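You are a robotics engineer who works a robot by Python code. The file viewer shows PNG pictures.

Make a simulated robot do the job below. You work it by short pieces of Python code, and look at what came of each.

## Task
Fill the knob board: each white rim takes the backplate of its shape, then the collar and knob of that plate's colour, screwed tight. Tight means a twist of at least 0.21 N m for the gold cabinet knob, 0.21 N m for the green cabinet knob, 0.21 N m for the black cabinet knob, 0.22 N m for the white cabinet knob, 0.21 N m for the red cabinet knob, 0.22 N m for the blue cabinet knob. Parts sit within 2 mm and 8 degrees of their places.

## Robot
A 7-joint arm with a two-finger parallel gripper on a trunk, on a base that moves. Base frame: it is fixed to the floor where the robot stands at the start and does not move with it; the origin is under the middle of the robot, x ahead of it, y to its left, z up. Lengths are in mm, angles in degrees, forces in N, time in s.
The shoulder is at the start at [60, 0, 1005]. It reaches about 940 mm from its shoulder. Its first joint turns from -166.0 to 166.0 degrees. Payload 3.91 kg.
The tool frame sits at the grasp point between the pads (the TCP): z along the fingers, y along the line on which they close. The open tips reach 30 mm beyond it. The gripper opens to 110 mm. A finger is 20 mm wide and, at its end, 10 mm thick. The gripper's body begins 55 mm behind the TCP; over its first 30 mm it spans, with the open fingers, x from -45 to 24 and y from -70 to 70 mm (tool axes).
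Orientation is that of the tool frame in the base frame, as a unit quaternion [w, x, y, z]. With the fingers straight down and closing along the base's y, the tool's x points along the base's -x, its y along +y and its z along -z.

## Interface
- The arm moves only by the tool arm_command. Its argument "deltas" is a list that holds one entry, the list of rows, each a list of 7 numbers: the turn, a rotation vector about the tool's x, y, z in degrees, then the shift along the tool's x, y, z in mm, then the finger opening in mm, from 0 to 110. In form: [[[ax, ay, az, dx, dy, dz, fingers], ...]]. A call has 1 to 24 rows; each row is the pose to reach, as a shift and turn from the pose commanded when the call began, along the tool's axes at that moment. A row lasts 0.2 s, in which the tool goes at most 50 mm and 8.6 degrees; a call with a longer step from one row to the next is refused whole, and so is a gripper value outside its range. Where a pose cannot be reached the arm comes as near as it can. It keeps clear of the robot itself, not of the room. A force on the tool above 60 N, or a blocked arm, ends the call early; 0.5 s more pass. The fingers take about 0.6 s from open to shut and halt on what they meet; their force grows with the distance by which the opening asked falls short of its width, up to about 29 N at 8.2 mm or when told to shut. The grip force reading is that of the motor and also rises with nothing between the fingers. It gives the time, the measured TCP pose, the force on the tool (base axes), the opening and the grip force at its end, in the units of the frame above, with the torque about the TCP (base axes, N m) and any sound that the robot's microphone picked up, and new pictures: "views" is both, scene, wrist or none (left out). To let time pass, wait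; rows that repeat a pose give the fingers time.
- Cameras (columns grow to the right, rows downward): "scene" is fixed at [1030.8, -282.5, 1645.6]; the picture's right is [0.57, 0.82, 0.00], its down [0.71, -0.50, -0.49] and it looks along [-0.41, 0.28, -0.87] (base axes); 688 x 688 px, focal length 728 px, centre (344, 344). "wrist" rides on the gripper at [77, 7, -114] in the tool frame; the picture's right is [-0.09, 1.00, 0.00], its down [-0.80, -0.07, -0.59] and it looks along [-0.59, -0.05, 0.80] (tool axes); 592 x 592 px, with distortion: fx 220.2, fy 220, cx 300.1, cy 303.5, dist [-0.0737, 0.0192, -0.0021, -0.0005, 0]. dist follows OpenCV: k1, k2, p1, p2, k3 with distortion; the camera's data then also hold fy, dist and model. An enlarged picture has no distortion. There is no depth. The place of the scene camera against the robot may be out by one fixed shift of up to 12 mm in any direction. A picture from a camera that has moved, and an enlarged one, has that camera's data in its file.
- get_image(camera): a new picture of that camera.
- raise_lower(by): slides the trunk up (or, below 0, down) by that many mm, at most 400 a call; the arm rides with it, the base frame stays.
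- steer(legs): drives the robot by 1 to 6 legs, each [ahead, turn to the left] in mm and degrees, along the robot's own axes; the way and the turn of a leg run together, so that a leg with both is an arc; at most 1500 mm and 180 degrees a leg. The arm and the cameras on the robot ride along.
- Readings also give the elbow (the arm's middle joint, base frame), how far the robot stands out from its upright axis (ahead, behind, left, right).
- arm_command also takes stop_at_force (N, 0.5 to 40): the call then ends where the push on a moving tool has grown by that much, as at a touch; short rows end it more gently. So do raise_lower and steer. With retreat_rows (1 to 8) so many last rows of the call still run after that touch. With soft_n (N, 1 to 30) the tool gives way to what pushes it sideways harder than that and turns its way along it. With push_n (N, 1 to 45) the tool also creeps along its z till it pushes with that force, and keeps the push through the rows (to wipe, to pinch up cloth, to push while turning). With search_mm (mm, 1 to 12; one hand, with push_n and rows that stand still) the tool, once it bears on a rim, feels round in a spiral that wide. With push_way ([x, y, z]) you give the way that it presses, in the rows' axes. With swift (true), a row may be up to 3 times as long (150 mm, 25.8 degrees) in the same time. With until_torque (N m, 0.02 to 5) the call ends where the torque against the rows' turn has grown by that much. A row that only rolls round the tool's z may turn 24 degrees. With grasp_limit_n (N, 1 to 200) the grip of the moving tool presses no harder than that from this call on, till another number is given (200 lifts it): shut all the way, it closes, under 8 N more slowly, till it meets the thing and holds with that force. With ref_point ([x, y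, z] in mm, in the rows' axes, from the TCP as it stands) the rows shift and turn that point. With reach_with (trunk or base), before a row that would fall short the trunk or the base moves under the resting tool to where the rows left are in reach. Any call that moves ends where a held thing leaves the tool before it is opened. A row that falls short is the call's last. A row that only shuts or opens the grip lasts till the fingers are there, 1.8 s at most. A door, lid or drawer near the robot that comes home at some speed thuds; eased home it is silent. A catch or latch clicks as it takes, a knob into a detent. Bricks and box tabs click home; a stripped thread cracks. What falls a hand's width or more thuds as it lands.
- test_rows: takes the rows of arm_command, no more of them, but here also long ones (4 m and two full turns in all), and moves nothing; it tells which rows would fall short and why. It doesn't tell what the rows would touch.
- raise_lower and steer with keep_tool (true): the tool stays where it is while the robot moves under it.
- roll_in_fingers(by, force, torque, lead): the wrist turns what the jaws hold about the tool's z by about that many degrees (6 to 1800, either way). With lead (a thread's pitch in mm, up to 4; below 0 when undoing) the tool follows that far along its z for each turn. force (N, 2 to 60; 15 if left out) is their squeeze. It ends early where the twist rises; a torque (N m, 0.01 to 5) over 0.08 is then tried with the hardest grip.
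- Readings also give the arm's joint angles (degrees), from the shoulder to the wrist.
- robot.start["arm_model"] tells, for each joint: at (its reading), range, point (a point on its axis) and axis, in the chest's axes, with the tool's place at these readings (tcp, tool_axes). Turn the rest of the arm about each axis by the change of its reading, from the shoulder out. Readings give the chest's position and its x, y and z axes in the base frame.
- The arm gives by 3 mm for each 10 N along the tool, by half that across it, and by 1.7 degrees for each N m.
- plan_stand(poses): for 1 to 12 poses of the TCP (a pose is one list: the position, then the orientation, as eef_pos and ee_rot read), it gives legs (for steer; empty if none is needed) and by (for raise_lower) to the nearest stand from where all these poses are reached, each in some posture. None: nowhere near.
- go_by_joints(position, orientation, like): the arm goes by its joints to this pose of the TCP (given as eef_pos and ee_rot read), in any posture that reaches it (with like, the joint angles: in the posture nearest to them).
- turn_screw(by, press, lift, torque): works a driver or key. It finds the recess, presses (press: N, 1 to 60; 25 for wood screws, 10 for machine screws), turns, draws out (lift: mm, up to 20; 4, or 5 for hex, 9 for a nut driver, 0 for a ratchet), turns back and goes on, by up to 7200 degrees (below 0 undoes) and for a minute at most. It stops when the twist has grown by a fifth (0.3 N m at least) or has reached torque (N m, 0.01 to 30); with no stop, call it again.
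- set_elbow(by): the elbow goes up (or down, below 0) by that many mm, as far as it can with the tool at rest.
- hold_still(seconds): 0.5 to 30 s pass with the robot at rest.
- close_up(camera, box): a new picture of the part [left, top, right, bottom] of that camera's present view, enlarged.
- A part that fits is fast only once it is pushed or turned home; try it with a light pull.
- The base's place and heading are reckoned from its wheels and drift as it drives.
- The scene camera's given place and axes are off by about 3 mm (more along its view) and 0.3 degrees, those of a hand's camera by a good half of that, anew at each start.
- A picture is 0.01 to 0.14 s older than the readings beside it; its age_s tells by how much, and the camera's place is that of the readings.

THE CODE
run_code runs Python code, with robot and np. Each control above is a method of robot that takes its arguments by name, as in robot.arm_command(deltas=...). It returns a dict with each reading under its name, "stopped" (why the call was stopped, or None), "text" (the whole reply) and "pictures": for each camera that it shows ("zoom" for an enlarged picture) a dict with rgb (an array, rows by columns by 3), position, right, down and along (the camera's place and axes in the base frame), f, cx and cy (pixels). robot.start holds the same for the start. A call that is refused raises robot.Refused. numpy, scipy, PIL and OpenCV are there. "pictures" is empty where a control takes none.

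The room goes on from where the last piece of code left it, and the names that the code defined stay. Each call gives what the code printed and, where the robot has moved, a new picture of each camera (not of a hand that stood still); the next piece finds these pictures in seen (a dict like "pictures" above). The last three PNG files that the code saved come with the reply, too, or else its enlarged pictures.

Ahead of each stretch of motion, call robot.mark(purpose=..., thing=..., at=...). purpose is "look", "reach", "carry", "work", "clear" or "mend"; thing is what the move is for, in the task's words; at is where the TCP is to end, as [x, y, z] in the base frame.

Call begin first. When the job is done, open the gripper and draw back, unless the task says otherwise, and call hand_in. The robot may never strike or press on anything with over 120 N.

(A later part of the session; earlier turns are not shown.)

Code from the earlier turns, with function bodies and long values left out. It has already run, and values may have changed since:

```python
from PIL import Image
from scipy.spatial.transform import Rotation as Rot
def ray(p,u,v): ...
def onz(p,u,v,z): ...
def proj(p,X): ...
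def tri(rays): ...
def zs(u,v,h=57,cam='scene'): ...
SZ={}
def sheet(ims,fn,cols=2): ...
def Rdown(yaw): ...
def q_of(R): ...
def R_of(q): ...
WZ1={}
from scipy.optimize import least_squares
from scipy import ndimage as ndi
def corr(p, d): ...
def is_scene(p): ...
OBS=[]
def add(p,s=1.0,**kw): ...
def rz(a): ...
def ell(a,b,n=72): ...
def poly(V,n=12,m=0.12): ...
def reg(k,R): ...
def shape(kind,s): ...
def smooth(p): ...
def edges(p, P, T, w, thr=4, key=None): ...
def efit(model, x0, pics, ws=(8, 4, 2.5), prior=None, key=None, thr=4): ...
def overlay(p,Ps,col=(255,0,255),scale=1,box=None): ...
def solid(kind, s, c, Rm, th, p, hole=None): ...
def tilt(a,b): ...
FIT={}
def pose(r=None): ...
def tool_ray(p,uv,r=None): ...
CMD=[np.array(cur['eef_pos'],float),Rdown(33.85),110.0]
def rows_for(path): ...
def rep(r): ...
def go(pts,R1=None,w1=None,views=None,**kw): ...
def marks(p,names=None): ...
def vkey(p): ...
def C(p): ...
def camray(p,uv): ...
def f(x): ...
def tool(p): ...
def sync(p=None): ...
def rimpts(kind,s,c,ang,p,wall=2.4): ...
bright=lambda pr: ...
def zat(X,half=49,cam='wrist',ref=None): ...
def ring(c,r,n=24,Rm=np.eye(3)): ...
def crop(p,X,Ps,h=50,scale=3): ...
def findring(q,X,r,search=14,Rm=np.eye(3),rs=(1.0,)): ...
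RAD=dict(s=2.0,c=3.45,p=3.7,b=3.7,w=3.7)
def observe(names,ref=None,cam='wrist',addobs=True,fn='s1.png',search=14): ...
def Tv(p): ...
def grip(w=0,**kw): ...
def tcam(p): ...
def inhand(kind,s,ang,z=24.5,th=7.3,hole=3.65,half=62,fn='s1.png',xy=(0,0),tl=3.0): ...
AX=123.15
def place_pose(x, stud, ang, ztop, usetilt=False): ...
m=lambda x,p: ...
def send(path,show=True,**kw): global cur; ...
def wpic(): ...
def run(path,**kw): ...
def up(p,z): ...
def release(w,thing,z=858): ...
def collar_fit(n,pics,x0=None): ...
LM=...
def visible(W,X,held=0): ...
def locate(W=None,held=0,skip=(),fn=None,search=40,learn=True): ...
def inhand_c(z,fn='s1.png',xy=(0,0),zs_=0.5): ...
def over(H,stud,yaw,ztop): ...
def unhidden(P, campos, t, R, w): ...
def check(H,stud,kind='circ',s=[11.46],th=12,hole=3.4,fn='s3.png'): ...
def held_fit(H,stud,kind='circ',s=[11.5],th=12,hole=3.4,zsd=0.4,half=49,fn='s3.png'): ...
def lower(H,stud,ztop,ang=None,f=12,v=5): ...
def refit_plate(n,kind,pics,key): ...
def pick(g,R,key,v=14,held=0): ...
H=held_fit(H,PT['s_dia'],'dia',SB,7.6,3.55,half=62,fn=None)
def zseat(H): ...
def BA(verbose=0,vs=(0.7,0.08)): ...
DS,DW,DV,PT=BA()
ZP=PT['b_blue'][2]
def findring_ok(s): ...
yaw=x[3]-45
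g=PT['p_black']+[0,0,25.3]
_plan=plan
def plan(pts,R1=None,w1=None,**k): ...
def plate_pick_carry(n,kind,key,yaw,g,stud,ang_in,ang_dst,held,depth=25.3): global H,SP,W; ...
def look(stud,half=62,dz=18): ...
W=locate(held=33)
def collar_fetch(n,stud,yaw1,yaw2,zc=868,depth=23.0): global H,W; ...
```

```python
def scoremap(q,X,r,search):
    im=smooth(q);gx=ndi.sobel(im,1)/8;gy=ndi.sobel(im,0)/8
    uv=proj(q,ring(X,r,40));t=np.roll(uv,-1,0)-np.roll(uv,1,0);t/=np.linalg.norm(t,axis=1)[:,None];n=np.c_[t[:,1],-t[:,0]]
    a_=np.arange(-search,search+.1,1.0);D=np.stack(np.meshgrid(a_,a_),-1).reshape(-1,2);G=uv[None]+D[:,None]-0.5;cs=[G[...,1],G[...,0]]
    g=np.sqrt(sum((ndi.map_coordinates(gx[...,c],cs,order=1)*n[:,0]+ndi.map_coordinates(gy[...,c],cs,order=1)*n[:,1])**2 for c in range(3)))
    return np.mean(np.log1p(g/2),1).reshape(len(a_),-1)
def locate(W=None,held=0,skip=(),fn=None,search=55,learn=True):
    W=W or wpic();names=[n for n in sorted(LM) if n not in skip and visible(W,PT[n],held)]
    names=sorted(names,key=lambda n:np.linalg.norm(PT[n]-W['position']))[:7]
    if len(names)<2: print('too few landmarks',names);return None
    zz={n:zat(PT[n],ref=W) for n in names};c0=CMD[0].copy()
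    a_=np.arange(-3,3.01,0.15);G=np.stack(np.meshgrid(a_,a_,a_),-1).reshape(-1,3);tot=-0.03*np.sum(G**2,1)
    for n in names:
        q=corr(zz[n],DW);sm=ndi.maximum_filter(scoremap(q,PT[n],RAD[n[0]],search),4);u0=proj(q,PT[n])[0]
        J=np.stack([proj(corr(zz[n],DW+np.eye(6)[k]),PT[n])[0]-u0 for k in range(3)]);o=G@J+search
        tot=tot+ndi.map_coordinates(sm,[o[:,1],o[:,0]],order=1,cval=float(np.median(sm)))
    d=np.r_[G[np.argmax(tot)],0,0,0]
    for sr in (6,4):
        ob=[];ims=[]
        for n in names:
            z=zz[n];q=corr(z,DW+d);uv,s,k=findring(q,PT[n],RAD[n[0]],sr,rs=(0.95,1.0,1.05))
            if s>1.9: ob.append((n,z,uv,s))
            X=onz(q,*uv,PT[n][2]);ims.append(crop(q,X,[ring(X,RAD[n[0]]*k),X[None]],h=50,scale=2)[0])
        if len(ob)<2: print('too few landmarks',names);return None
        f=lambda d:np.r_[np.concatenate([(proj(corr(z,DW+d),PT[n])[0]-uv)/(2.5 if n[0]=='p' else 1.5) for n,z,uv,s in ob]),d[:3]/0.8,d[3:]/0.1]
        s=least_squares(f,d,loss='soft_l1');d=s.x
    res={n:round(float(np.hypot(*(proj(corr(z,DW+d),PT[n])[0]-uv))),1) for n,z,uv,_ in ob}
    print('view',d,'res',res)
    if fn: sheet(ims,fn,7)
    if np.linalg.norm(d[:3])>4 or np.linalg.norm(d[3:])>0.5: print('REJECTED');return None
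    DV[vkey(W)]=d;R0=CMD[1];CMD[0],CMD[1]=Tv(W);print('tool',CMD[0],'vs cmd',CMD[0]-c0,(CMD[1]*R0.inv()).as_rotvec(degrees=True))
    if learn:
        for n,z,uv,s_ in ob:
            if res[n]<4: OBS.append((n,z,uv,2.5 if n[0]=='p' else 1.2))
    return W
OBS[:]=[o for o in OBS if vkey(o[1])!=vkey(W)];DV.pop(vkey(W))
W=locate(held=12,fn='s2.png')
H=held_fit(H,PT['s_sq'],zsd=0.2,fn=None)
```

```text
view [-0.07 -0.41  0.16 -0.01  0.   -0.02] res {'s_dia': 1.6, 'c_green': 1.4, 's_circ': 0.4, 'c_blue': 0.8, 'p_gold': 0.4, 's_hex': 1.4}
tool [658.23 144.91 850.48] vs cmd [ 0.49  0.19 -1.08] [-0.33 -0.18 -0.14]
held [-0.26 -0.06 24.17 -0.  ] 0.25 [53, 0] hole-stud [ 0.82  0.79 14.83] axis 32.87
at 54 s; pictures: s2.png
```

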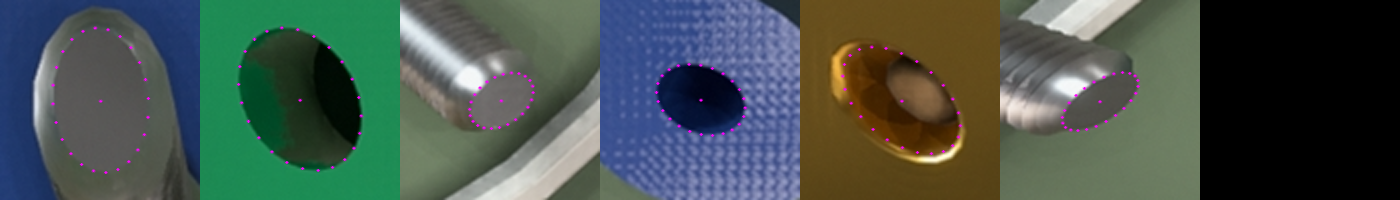

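```python
H[:3]=[-0.15,-0.05,23.95]
r=lower(H,PT['s_sq'],ZP+12)
W=locate(held=12);look('s_sq',49,10)
```

```text
t 55.9 pos [656.0, 144.2, 828.1] d [-1.5   0.05  0.59] dR [ 0.03 -0.11 -0.1 ] F [1.9, 0.2, 0.4] T [0.07, -0.02, -0.02] w 20.6 g 29.5 j [-10.8, 33.5, -0.7, 112.1, 0.6, 34.3, 10.8] stop None
    ["joints allow a turn about the tool's z of: [210.0, -240.0]"]
view [ 0.35  0.83 -0.32 -0.07 -0.01  0.  ] res {'s_dia': 0.8, 'c_green': 1.6, 's_circ': 0.7, 'c_blue': 1.8, 'p_gold': 2.0}
tool [656.93 143.85 828.96] vs cmd [-0.57 -0.3   1.45] [ 0.09 -0.05 -0.05]
at 56 s; pictures: scene, wrist, s1.png
```

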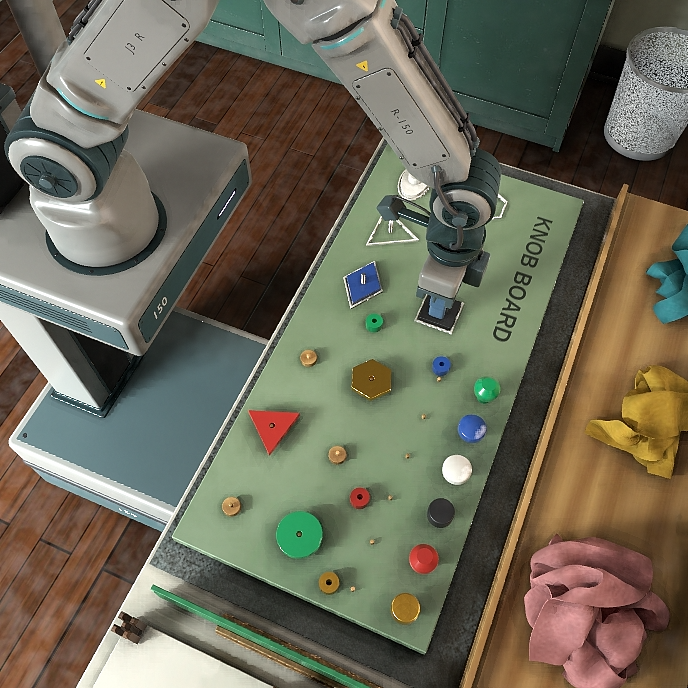

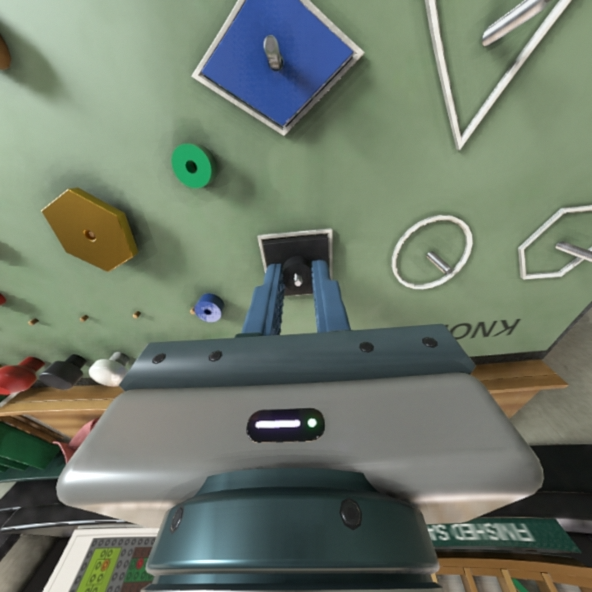

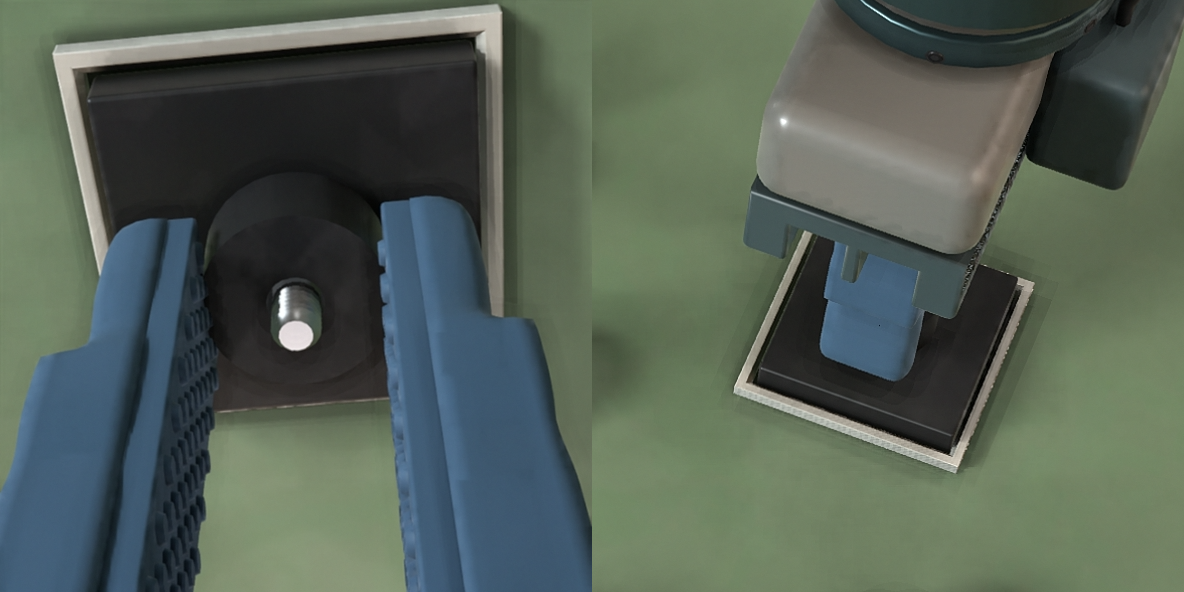

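```python
x=refit_plate('gold','hex',[SZ['goldpl'],WZ1['d']],'p_gold');yaw=x[3];PT['p_gold'][:2]=x[:2]
release(33,'black collar')
g=PT['p_gold']+[0,0,25.3]
robot.mark(purpose='reach',thing='gold backplate',at=list(g))
r=go([up(CMD[0],868),up(g,868),up(g,848)],Rdown(yaw),62,v=35,blend=20,rot_span=(0.2,0.95),w_span=(0.3,0.8))
W=locate(fn='s2.png');assert W is not None
plate_pick_carry('gold','hex','p_gold',yaw,g,'s_hex',0,AX-60,29)
```

```text
gold [696.58   2.91 798.91  23.17  -0.    -0.01   7.7    3.55  28.77] 0.34 [96, 96]
t 58.7 pos [695.3, 3.4, 848.5] d [-1.28  0.49  0.5 ] dR [-0.05  0.22  0.01] F [-0.3, 0.3, 0.1] T [0.0, -0.02, 0.02] w 62.5 g 0.1 j [4.1, 26.5, -4.0, 121.3, 3.3, 32.4, 0.2] stop None
    ["joints allow a turn about the tool's z of: [230.0, -230.0]"]
view [ 0.12 -0.17  0.19  0.   -0.05 -0.07] res {'p_gold': 2.1, 'c_green': 1.5, 's_dia': 0.3, 'p_red': 1.5, 's_sq': 1.3, 'p_green': 2.0}
tool [696.17   3.98 847.77] vs cmd [-0.41  1.07 -0.23] [-0.05  0.2   0.06]
view [ 0.1  -0.01  0.49  0.02  0.   -0.08] res {'p_gold': 0.9, 'c_green': 1.3, 'p_red': 2.0, 's_sq': 0.9}
tool [696.26   2.47 823.88] vs cmd [-0.32 -0.44 -0.49] [-0.03  0.24  0.1 ]
part in tool [-0.57  0.25 24.81]
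t 60.7 pos [695.8, 1.6, 822.5] d [-0.46 -0.87 -1.38] dR [ 0.   -0.12  0.04] F [-1.0, 0.3, 0.5] T [0.01, 0.0, 0.02] w 49.7 g 29.0 j [4.6, 29.5, -3.6, 121.7, 3.7, 29.0, -0.3] stop None
    ['mean force: [-0.04, 0.12, -0.02]', "joints allow a turn about the tool's z of: [230.0, -230.0]"]
held [-0.03 -0.05 24.8  -0.04] 0.09 [67, 0] hole-stud [-0.38 -0.49  0.  ] axis 23.23
t 63.8 pos [543.4, 319.1, 847.2] d [ 0.64 -0.82 -1.09] dR [-0.08 -0.32 -0.52] F [0.7, -1.5, -2.2] T [0.02, 0.0, -0.04] w 49.7 g 28.7 j [-26.9, 40.6, 7.4, 94.1, -7.2, 45.7, 8.8] stop None
    ["joints allow a turn about the tool's z of: [210.0, -220.0]"]
view [-0.19  0.55 -0.3  -0.01 -0.01 -0.01] res {'s_oval': 0.1, 's_circ': 0.3}
tool [543.51 319.31 847.92] vs cmd [ 0.75 -0.61 -0.37] [-0.1  -0.23 -0.48]
held [-0.04 -0.07 24.84 -0.  ] 0.36 [69, 32] hole-stud [ 0.87 -0.65 11.6 ] axis 62.71
at 64 s; pictures: scene, wrist, s1.png, s2.png, s3.png
```

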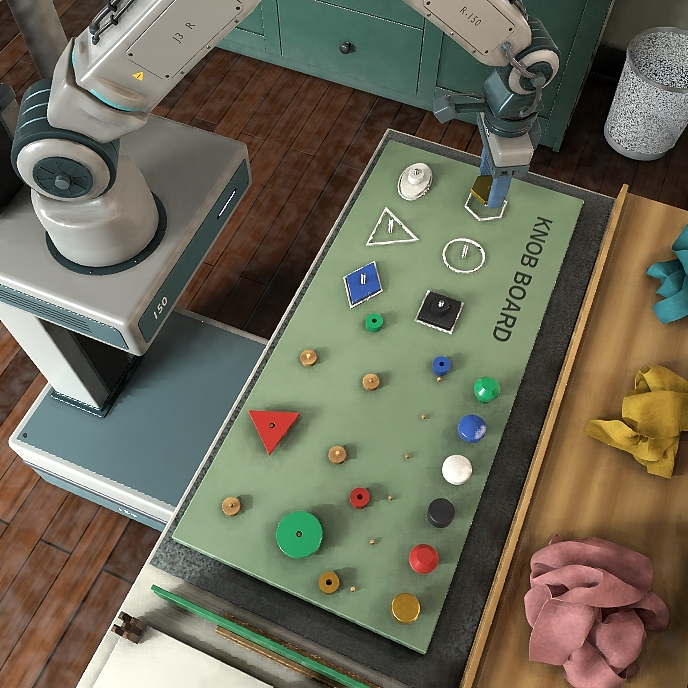

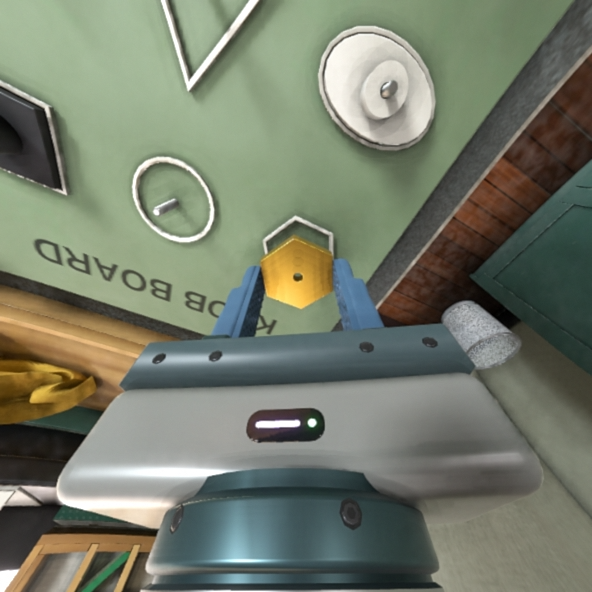

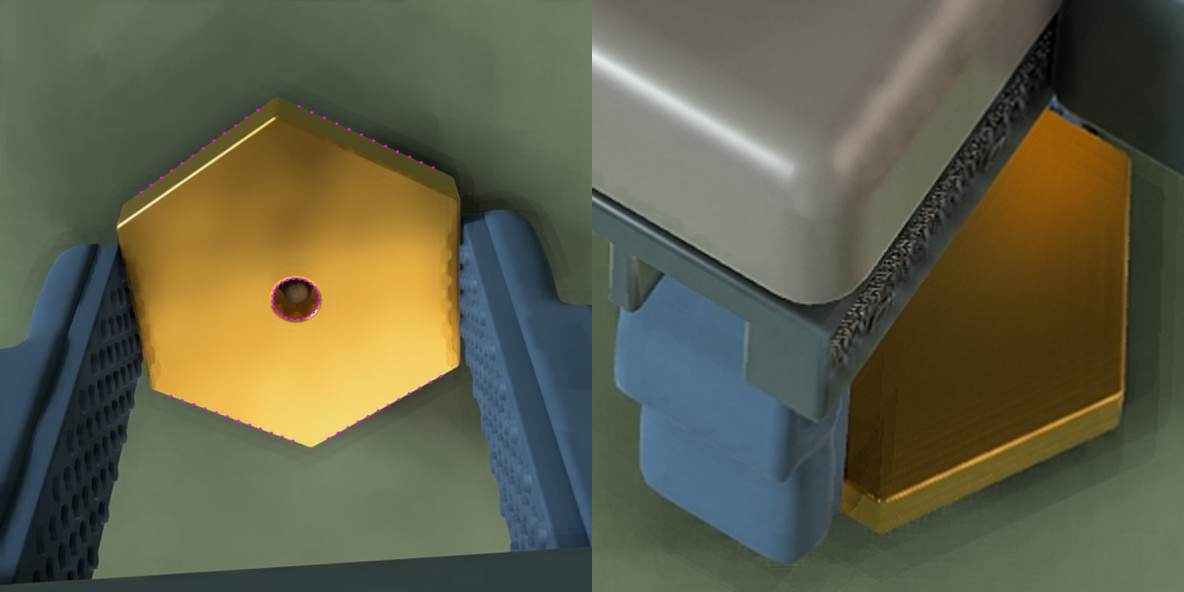

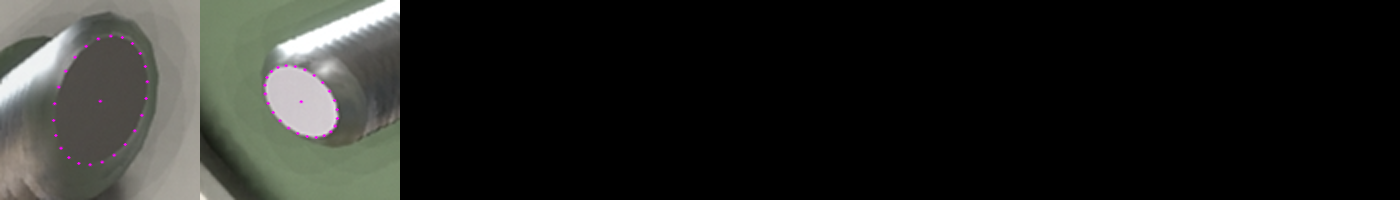

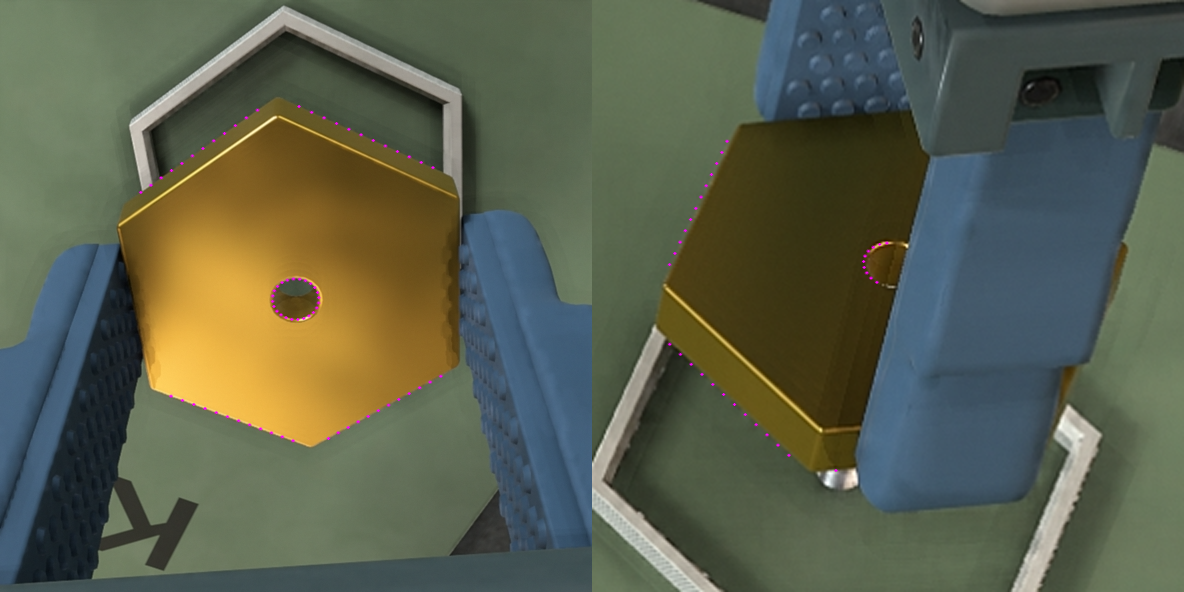

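```python
H[0]-=0.12
r=lower(H,PT['s_hex'],zseat(H),AX-60)
W=locate(held=29);look('s_hex')
```

```text
t 65.8 pos [543.4, 321.1, 815.8] d [ 0.71  1.29 -0.85] dR [-0.14 -0.22  0.09] F [-0.1, -1.1, -0.2] T [-0.02, -0.01, 0.01] w 49.7 g 29.4 j [-27.3, 43.7, 7.1, 94.2, -7.7, 42.6, 8.8] stop None
    ["joints allow a turn about the tool's z of: [210.0, -220.0]"]
view [ 0.73  0.09 -0.47  0.01 -0.    0.04] res {'s_oval': 0.2, 's_circ': 0.2}
tool [542.84 320.57 816.69] vs cmd [0.15 0.76 0.04] [-0.15 -0.19  0.07]
at 66 s; pictures: scene, wrist, s1.png
```

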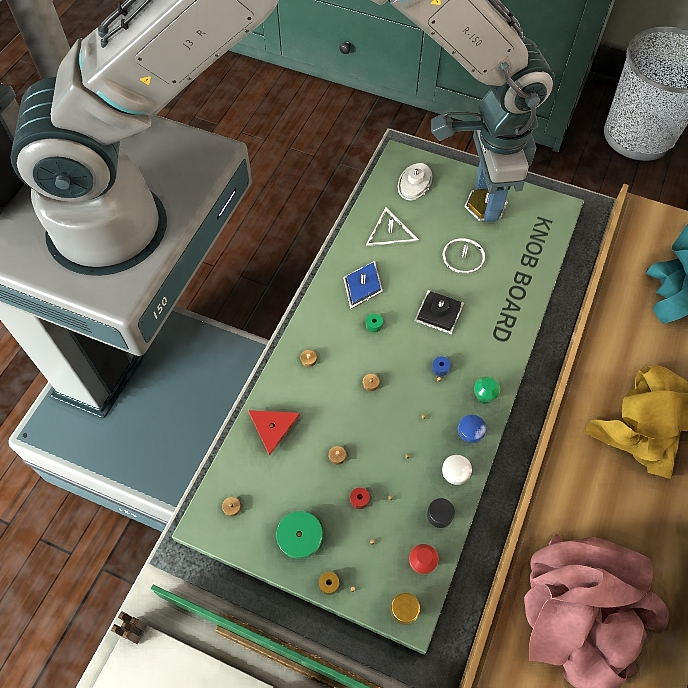

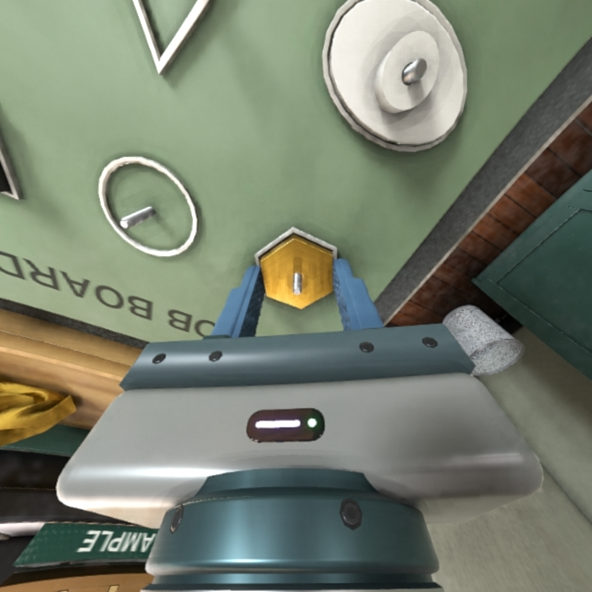

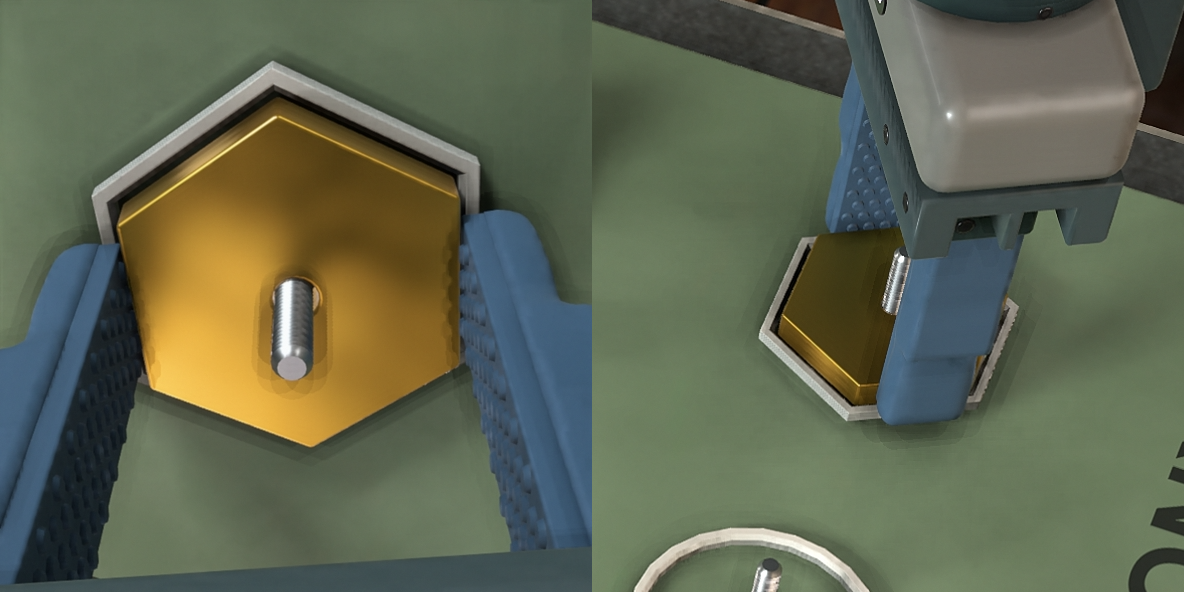

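```python
x=refit_plate('red','tri',[SZ['redpl'],WZ1['e']],'p_red');yaw=x[3]-30;PT['p_red'][:2]=x[:2]
release(58,'gold backplate')
g=PT['p_red']+[0,0,25.3]-Rdown(yaw).apply([0,x[8]/4-0.2,0])
robot.mark(purpose='reach',thing='red backplate',at=list(g))
r=go([up(CMD[0],868),up(g,868),up(g,848)],Rdown(yaw),68,v=45,blend=20,rot_span=(0.2,0.95),w_span=(0.3,0.8))
W=locate(fn='s2.png')
```

```text
red [ 682.23 -138.12  798.79   83.06    0.     -0.      7.85    3.59   37.67] 0.11 [60, 60]
t 70.5 pos [691.4, -143.2, 845.1] d [ 1.81  0.46 -2.9 ] dR [0.1  0.31 0.17] F [0.1, 0.4, 0.4] T [-0.04, 0.0, -0.01] w 67.8 g 0.0 j [29.0, 22.4, 1.3, 129.8, -0.8, 28.0, -46.4] stop None
    ["joints allow a turn about the tool's z of: [280.0, -190.0]"]
view [-0.43 -0.25 -0.49  0.01 -0.03 -0.01] res {'p_red': 0.7, 'p_green': 1.0}
tool [ 692.72 -142.69  845.17] vs cmd [ 3.12  0.96 -2.83] [0.02 0.32 0.2 ]
at 70 s; pictures: scene, wrist, s2.png
```

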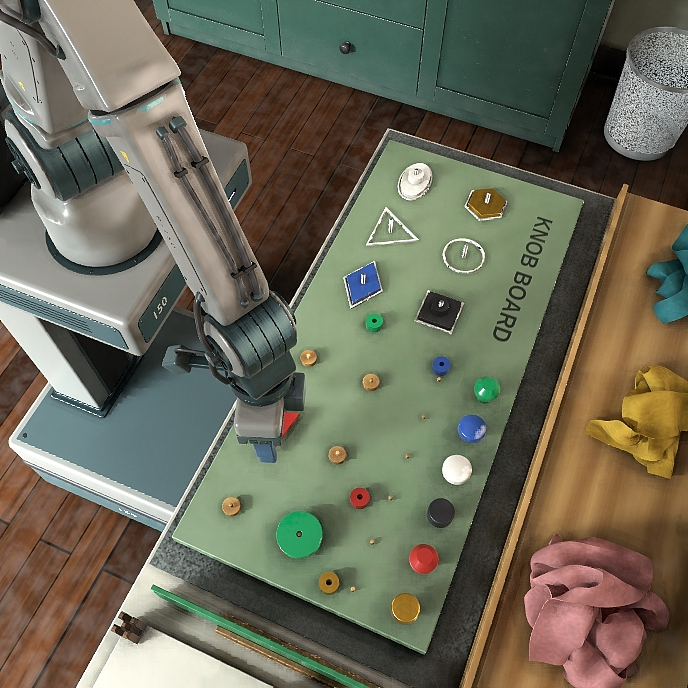

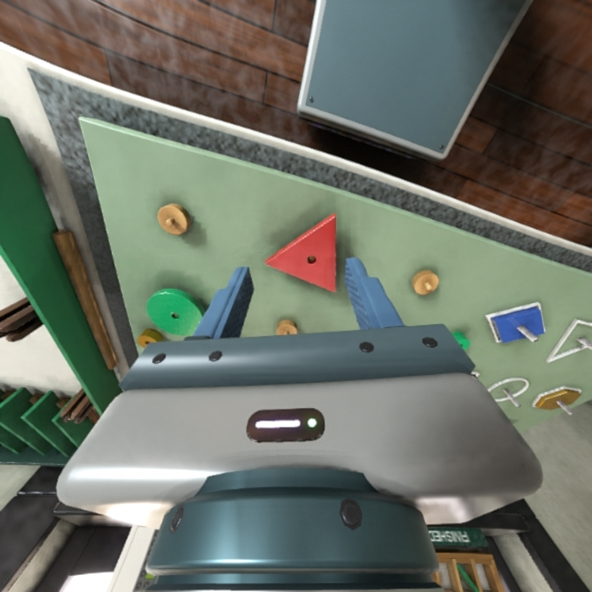

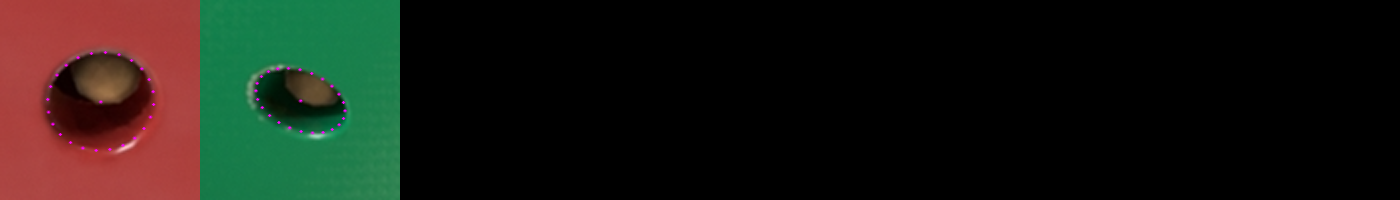

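```python
RC=[Rot.from_rotvec(np.radians([-0.05,-0.1,-0.05]))*CMD[1]]
def rows_for(path):
    p0,R0=CMD[0],CMD[1]
    return [[*map(float,(R0.inv()*R).as_rotvec(degrees=True)),*map(float,RC[0].inv().apply(p-p0)),float(w)] for p,R,w in path]
_send=send
def send(path,show=True,**kw):
    R0=CMD[1];r=_send(path,show,**kw);RC[0]=RC[0]*(R0.inv()*CMD[1])
    RC[0]=Rot.from_rotvec(0.2*(R_of(r['ee_rot'])*RC[0].inv()).as_rotvec())*RC[0];return r
plate_pick_carry('red','tri','p_red',yaw,g,'s_tri',30,AX-90,36)
```

```text
too few landmarks ['p_red']
part in tool [-0.    9.22 25.3 ]
t 72.7 pos [689.3, -145.2, 823.9] d [-0.29 -1.54 -0.47] dR [-0.21 -0.1   0.17] F [-0.2, -0.4, 0.1] T [-0.01, 0.02, -0.01] w 55.9 g 29.2 j [28.5, 24.9, 0.8, 131.0, -1.3, 24.0, -45.8] stop None
    ['mean force: [0.2, 0.02, 0.16]', "joints allow a turn about the tool's z of: [280.0, -190.0]"]
held [-0.82  9.18 25.96 30.11] 0.28 [53, 0] hole-stud [ 0.52  0.63 -0.66] axis 83.17
t 75.9 pos [503.5, 159.0, 850.2] d [-0.19 -1.18  0.75] dR [-0.11 -0.12  0.17] F [0.1, -0.7, -0.8] T [0.03, 0.02, 0.03] w 55.9 g 29.0 j [-29.0, 23.0, -1.2, 127.1, 0.5, 29.9, 58.2] stop None
    ["joints allow a turn about the tool's z of: [170.0, -290.0]"]
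view [ 0.24  0.26  0.04 -0.03  0.06 -0.03] res {'s_oval': 0.6, 's_hex': 1.0}
tool [503.66 159.8  850.15] vs cmd [-0.03 -0.38  0.71] [-0.1  -0.16  0.13]
held [-0.58  9.24 25.37 30.04] 0.46 [53, 40] hole-stud [-0.22 -0.38 13.28] axis 33.21
at 76 s; pictures: scene, wrist, s1.png, s2.png, s3.png
```

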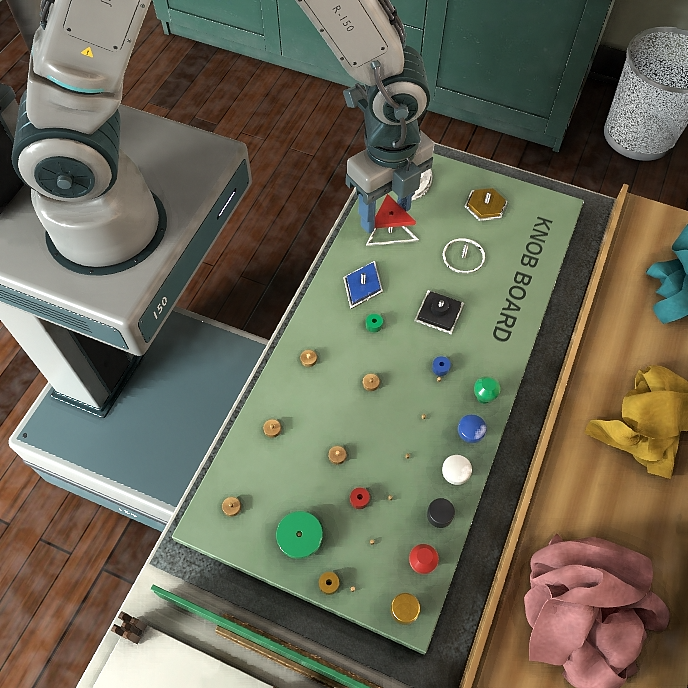

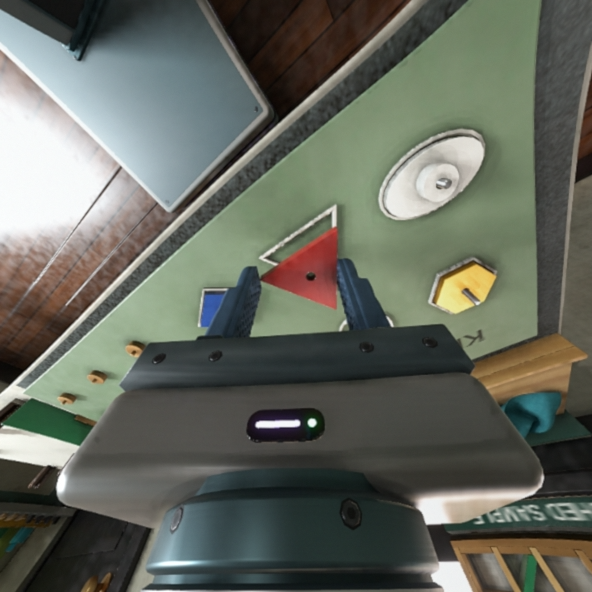

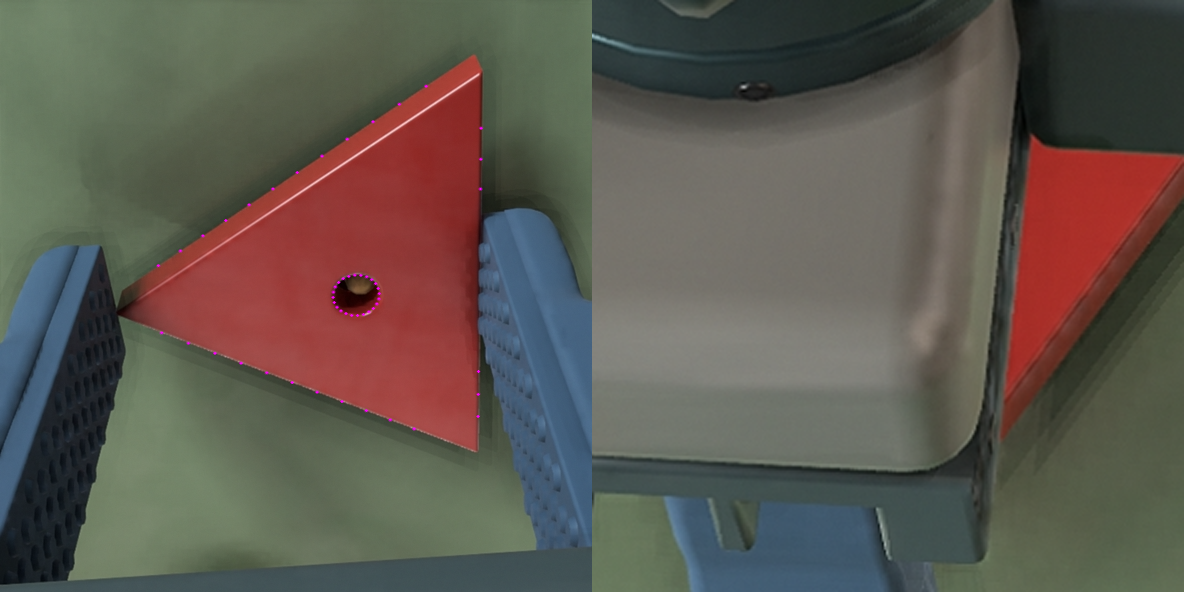

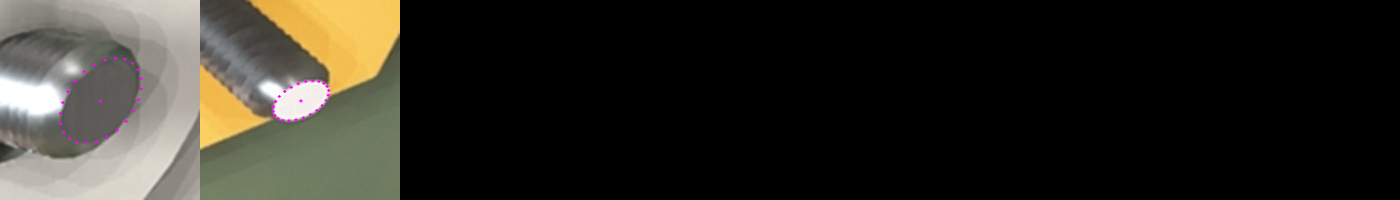

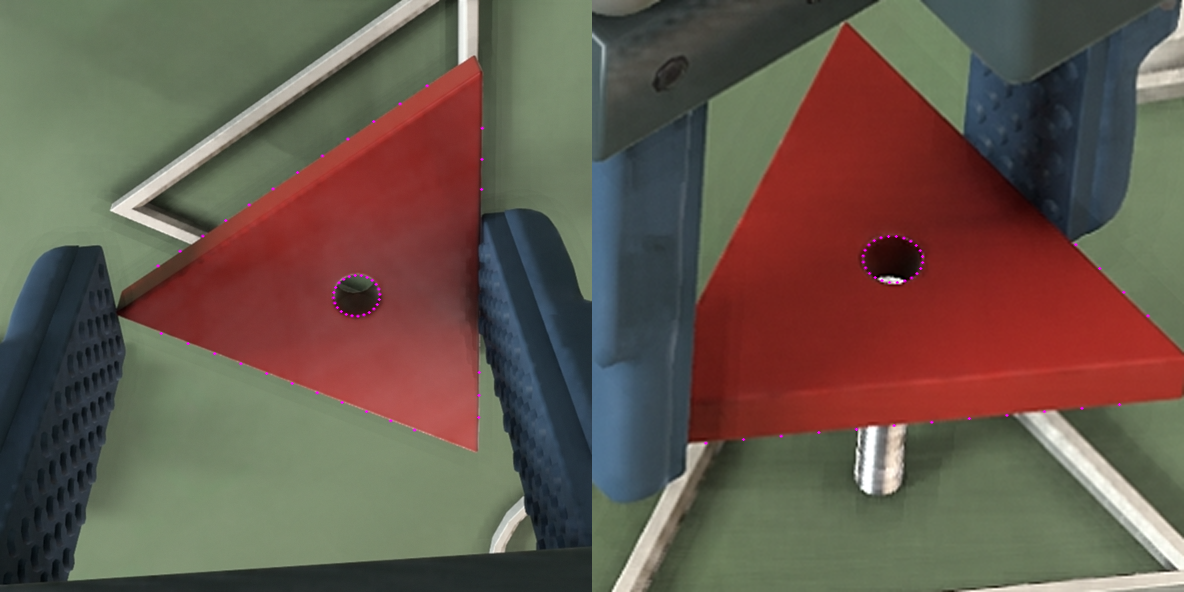

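```python
r=lower(H,PT['s_tri'],zseat(H),AX-90)
W=locate(held=36);look('s_tri')
```

```text
t 78.0 pos [502.0, 160.5, 818.3] d [-1.94  0.36  1.37] dR [ 0.11  0.23 -0.25] F [0.0, 0.2, 0.1] T [0.02, 0.0, 0.04] w 55.9 g 29.4 j [-28.4, 27.5, -0.7, 127.6, 1.4, 24.9, 57.7] stop None
    ["joints allow a turn about the tool's z of: [170.0, -290.0]"]
too few landmarks ['s_oval']
at 78 s; pictures: scene, wrist, s1.png
```

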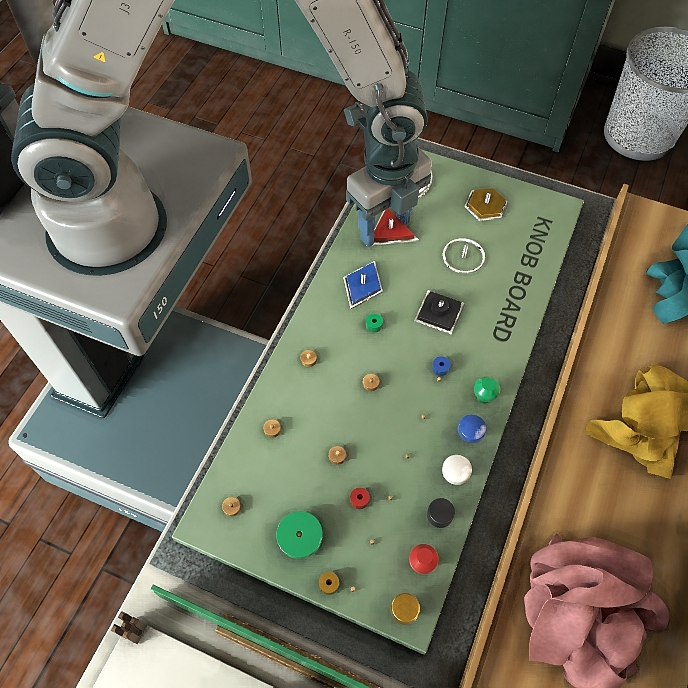

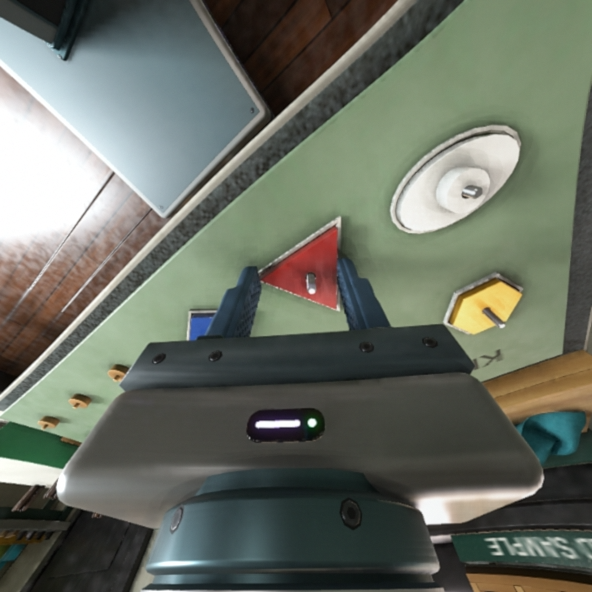

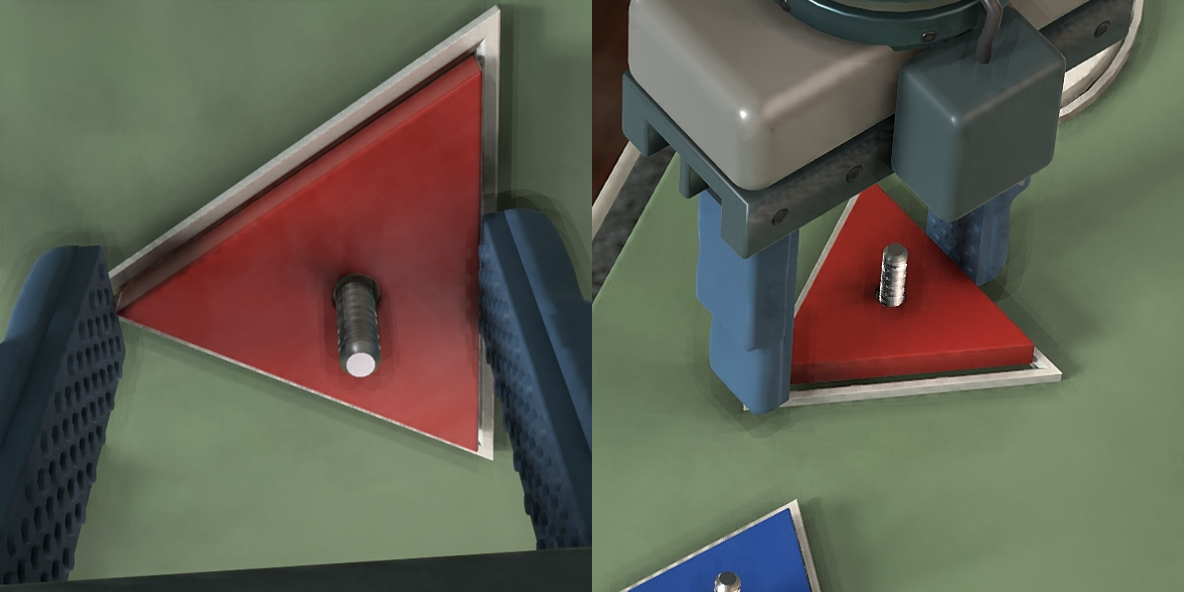

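```python
x=refit_plate('green','circ',[SZ['greenpl'],WZ1['e']],'p_green');yaw=-15;PT['p_green'][:2]=x[:2]
release(64,'red backplate')
g=PT['p_green']+[0,0,25.3]
robot.mark(purpose='reach',thing='green backplate',at=list(g))
r=go([up(CMD[0],868),up(g,868),up(g,848)],Rdown(yaw),None,v=45,blend=20,rot_span=(0.2,0.95))
W=locate(fn='s2.png')
Image.fromarray(zat(PT['s_tri']-[0,0,18],57,'scene')['rgb']).save('s1.png')
```

```text
green [ 816.63 -181.35  798.78    0.      0.     -0.      7.32    3.58   26.72] 0.24 [71, 72]
t 82.3 pos [816.0, -181.8, 849.2] d [-0.63 -0.45  1.2 ] dR [0.26 0.2  0.07] F [-0.3, 0.3, 0.0] T [0.03, -0.02, -0.04] w 63.7 g 0.0 j [25.4, 34.5, -10.7, 106.2, 9.7, 40.3, 7.1] stop None
    ["joints allow a turn about the tool's z of: [210.0, -240.0]"]
view [ 2.    1.02 -0.1  -0.05  0.05 -0.02] res {'p_green': 1.1, 'c_red': 0.5, 'c_gold': 0.8}
tool [ 816.13 -181.01  849.49] vs cmd [-0.5   0.34  1.49] [0.29 0.13 0.13]
at 82 s; pictures: scene, wrist, s2.png, s1.png
```

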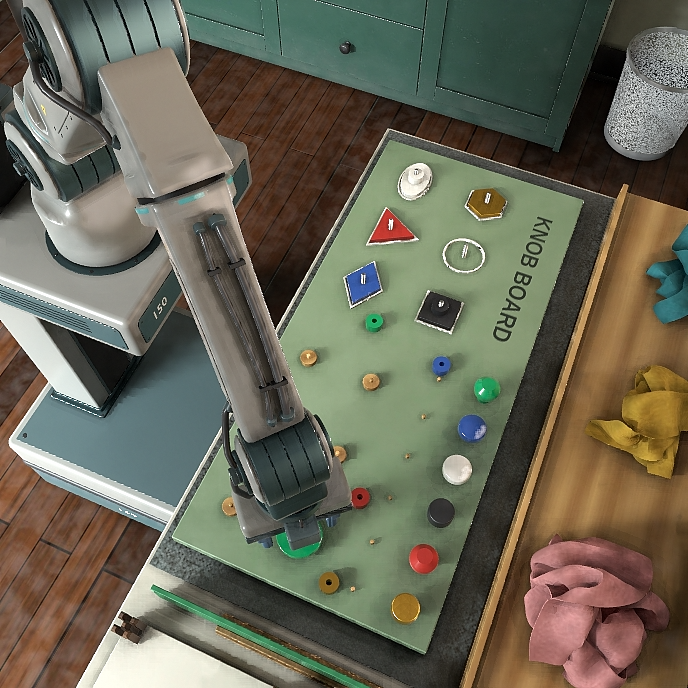

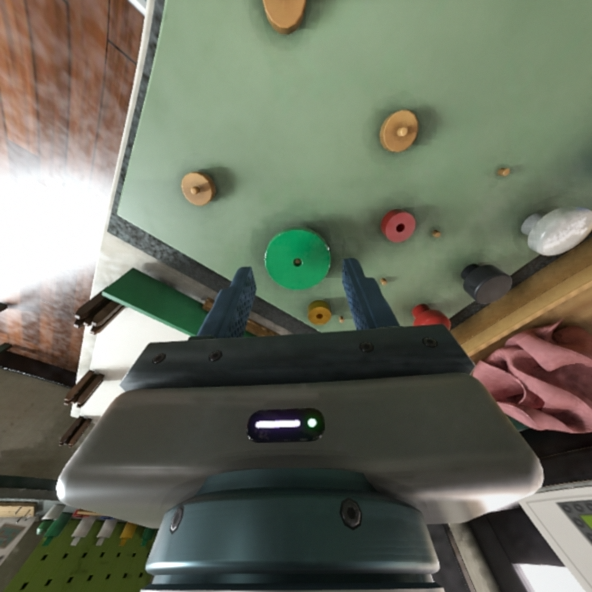

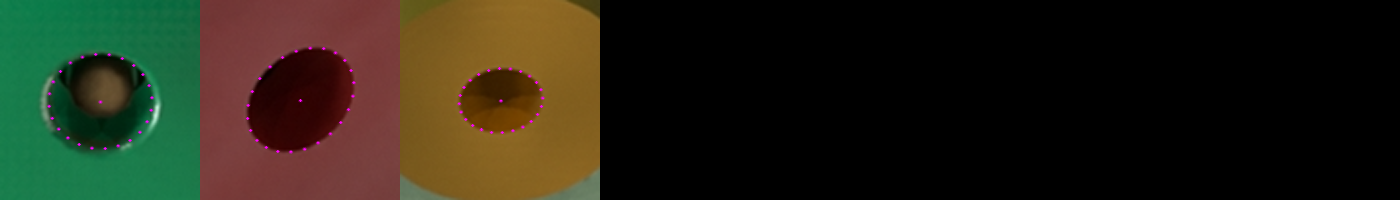

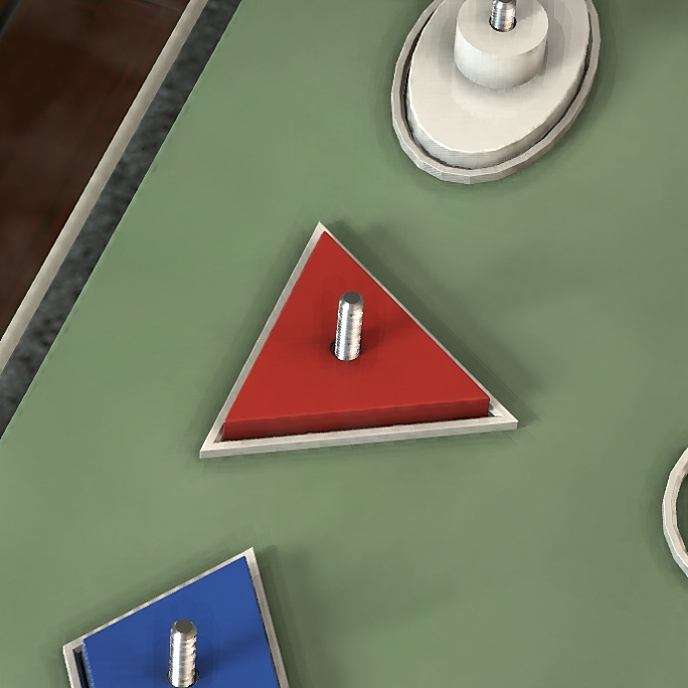

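```python
KV={}
KV['black']=[zs(487,284,49,'wrist')];KV['white']=[zs(543,232,49,'wrist')]
plate_pick_carry('green','circ','p_green',yaw,g,'s_circ',0,33,27)
sheet([KV['black'][0]['rgb'],KV['white'][0]['rgb']],'s1.png')
```

```text
view [ 1.03  0.42 -0.23 -0.01  0.03 -0.  ] res {'p_green': 0.9, 'c_red': 0.2}
tool [ 816.62 -180.97  823.96] vs cmd [-0.01  0.38 -0.41] [-0.05 -0.32 -0.39]
part in tool [ 0.03 -0.38 24.89]
t 84.4 pos [815.0, -180.6, 824.0] d [-1.62  0.37  0.04] dR [ 0.02  0.09 -0.01] F [-0.1, 0.2, 1.1] T [0.01, 0.03, 0.01] w 52.8 g 28.8 j [25.6, 37.2, -10.4, 106.8, 10.3, 36.7, 7.2] stop None
    ['mean force: [-0.08, -0.08, 0.04]', "joints allow a turn about the tool's z of: [210.0, -240.0]"]
held [-0.09 -0.04 24.5   0.  ] 0.54 [63, 7] hole-stud [0.2  0.3  0.39] axis -15.39
t 88.5 pos [599.2, 231.9, 847.1] d [-1.02 -0.19 -0.88] dR [ 0.23  0.43 -0.12] F [0.0, 0.5, -0.4] T [-0.01, -0.01, 0.02] w 52.8 g 28.9 j [-19.3, 34.8, 3.4, 105.1, -2.3, 40.3, 24.7] stop None
    ["joints allow a turn about the tool's z of: [200.0, -240.0]"]
view [ 0.5   1.3  -0.18 -0.07 -0.   -0.02] res {'s_tri': 0.3, 's_dia': 2.1, 's_hex': 1.0, 's_sq': 0.9, 'c_green': 1.5, 'c_blue': 0.8}
tool [599.55 231.87 847.9 ] vs cmd [-0.67 -0.22 -0.07] [0.1  0.4  0.03]
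held [-0.2  -0.04 24.78  0.  ] 0.61 [55, 10] hole-stud [-0.75 -0.12 11.64] axis 33.03
at 88 s; pictures: scene, wrist, s2.png, s3.png, s1.png
```

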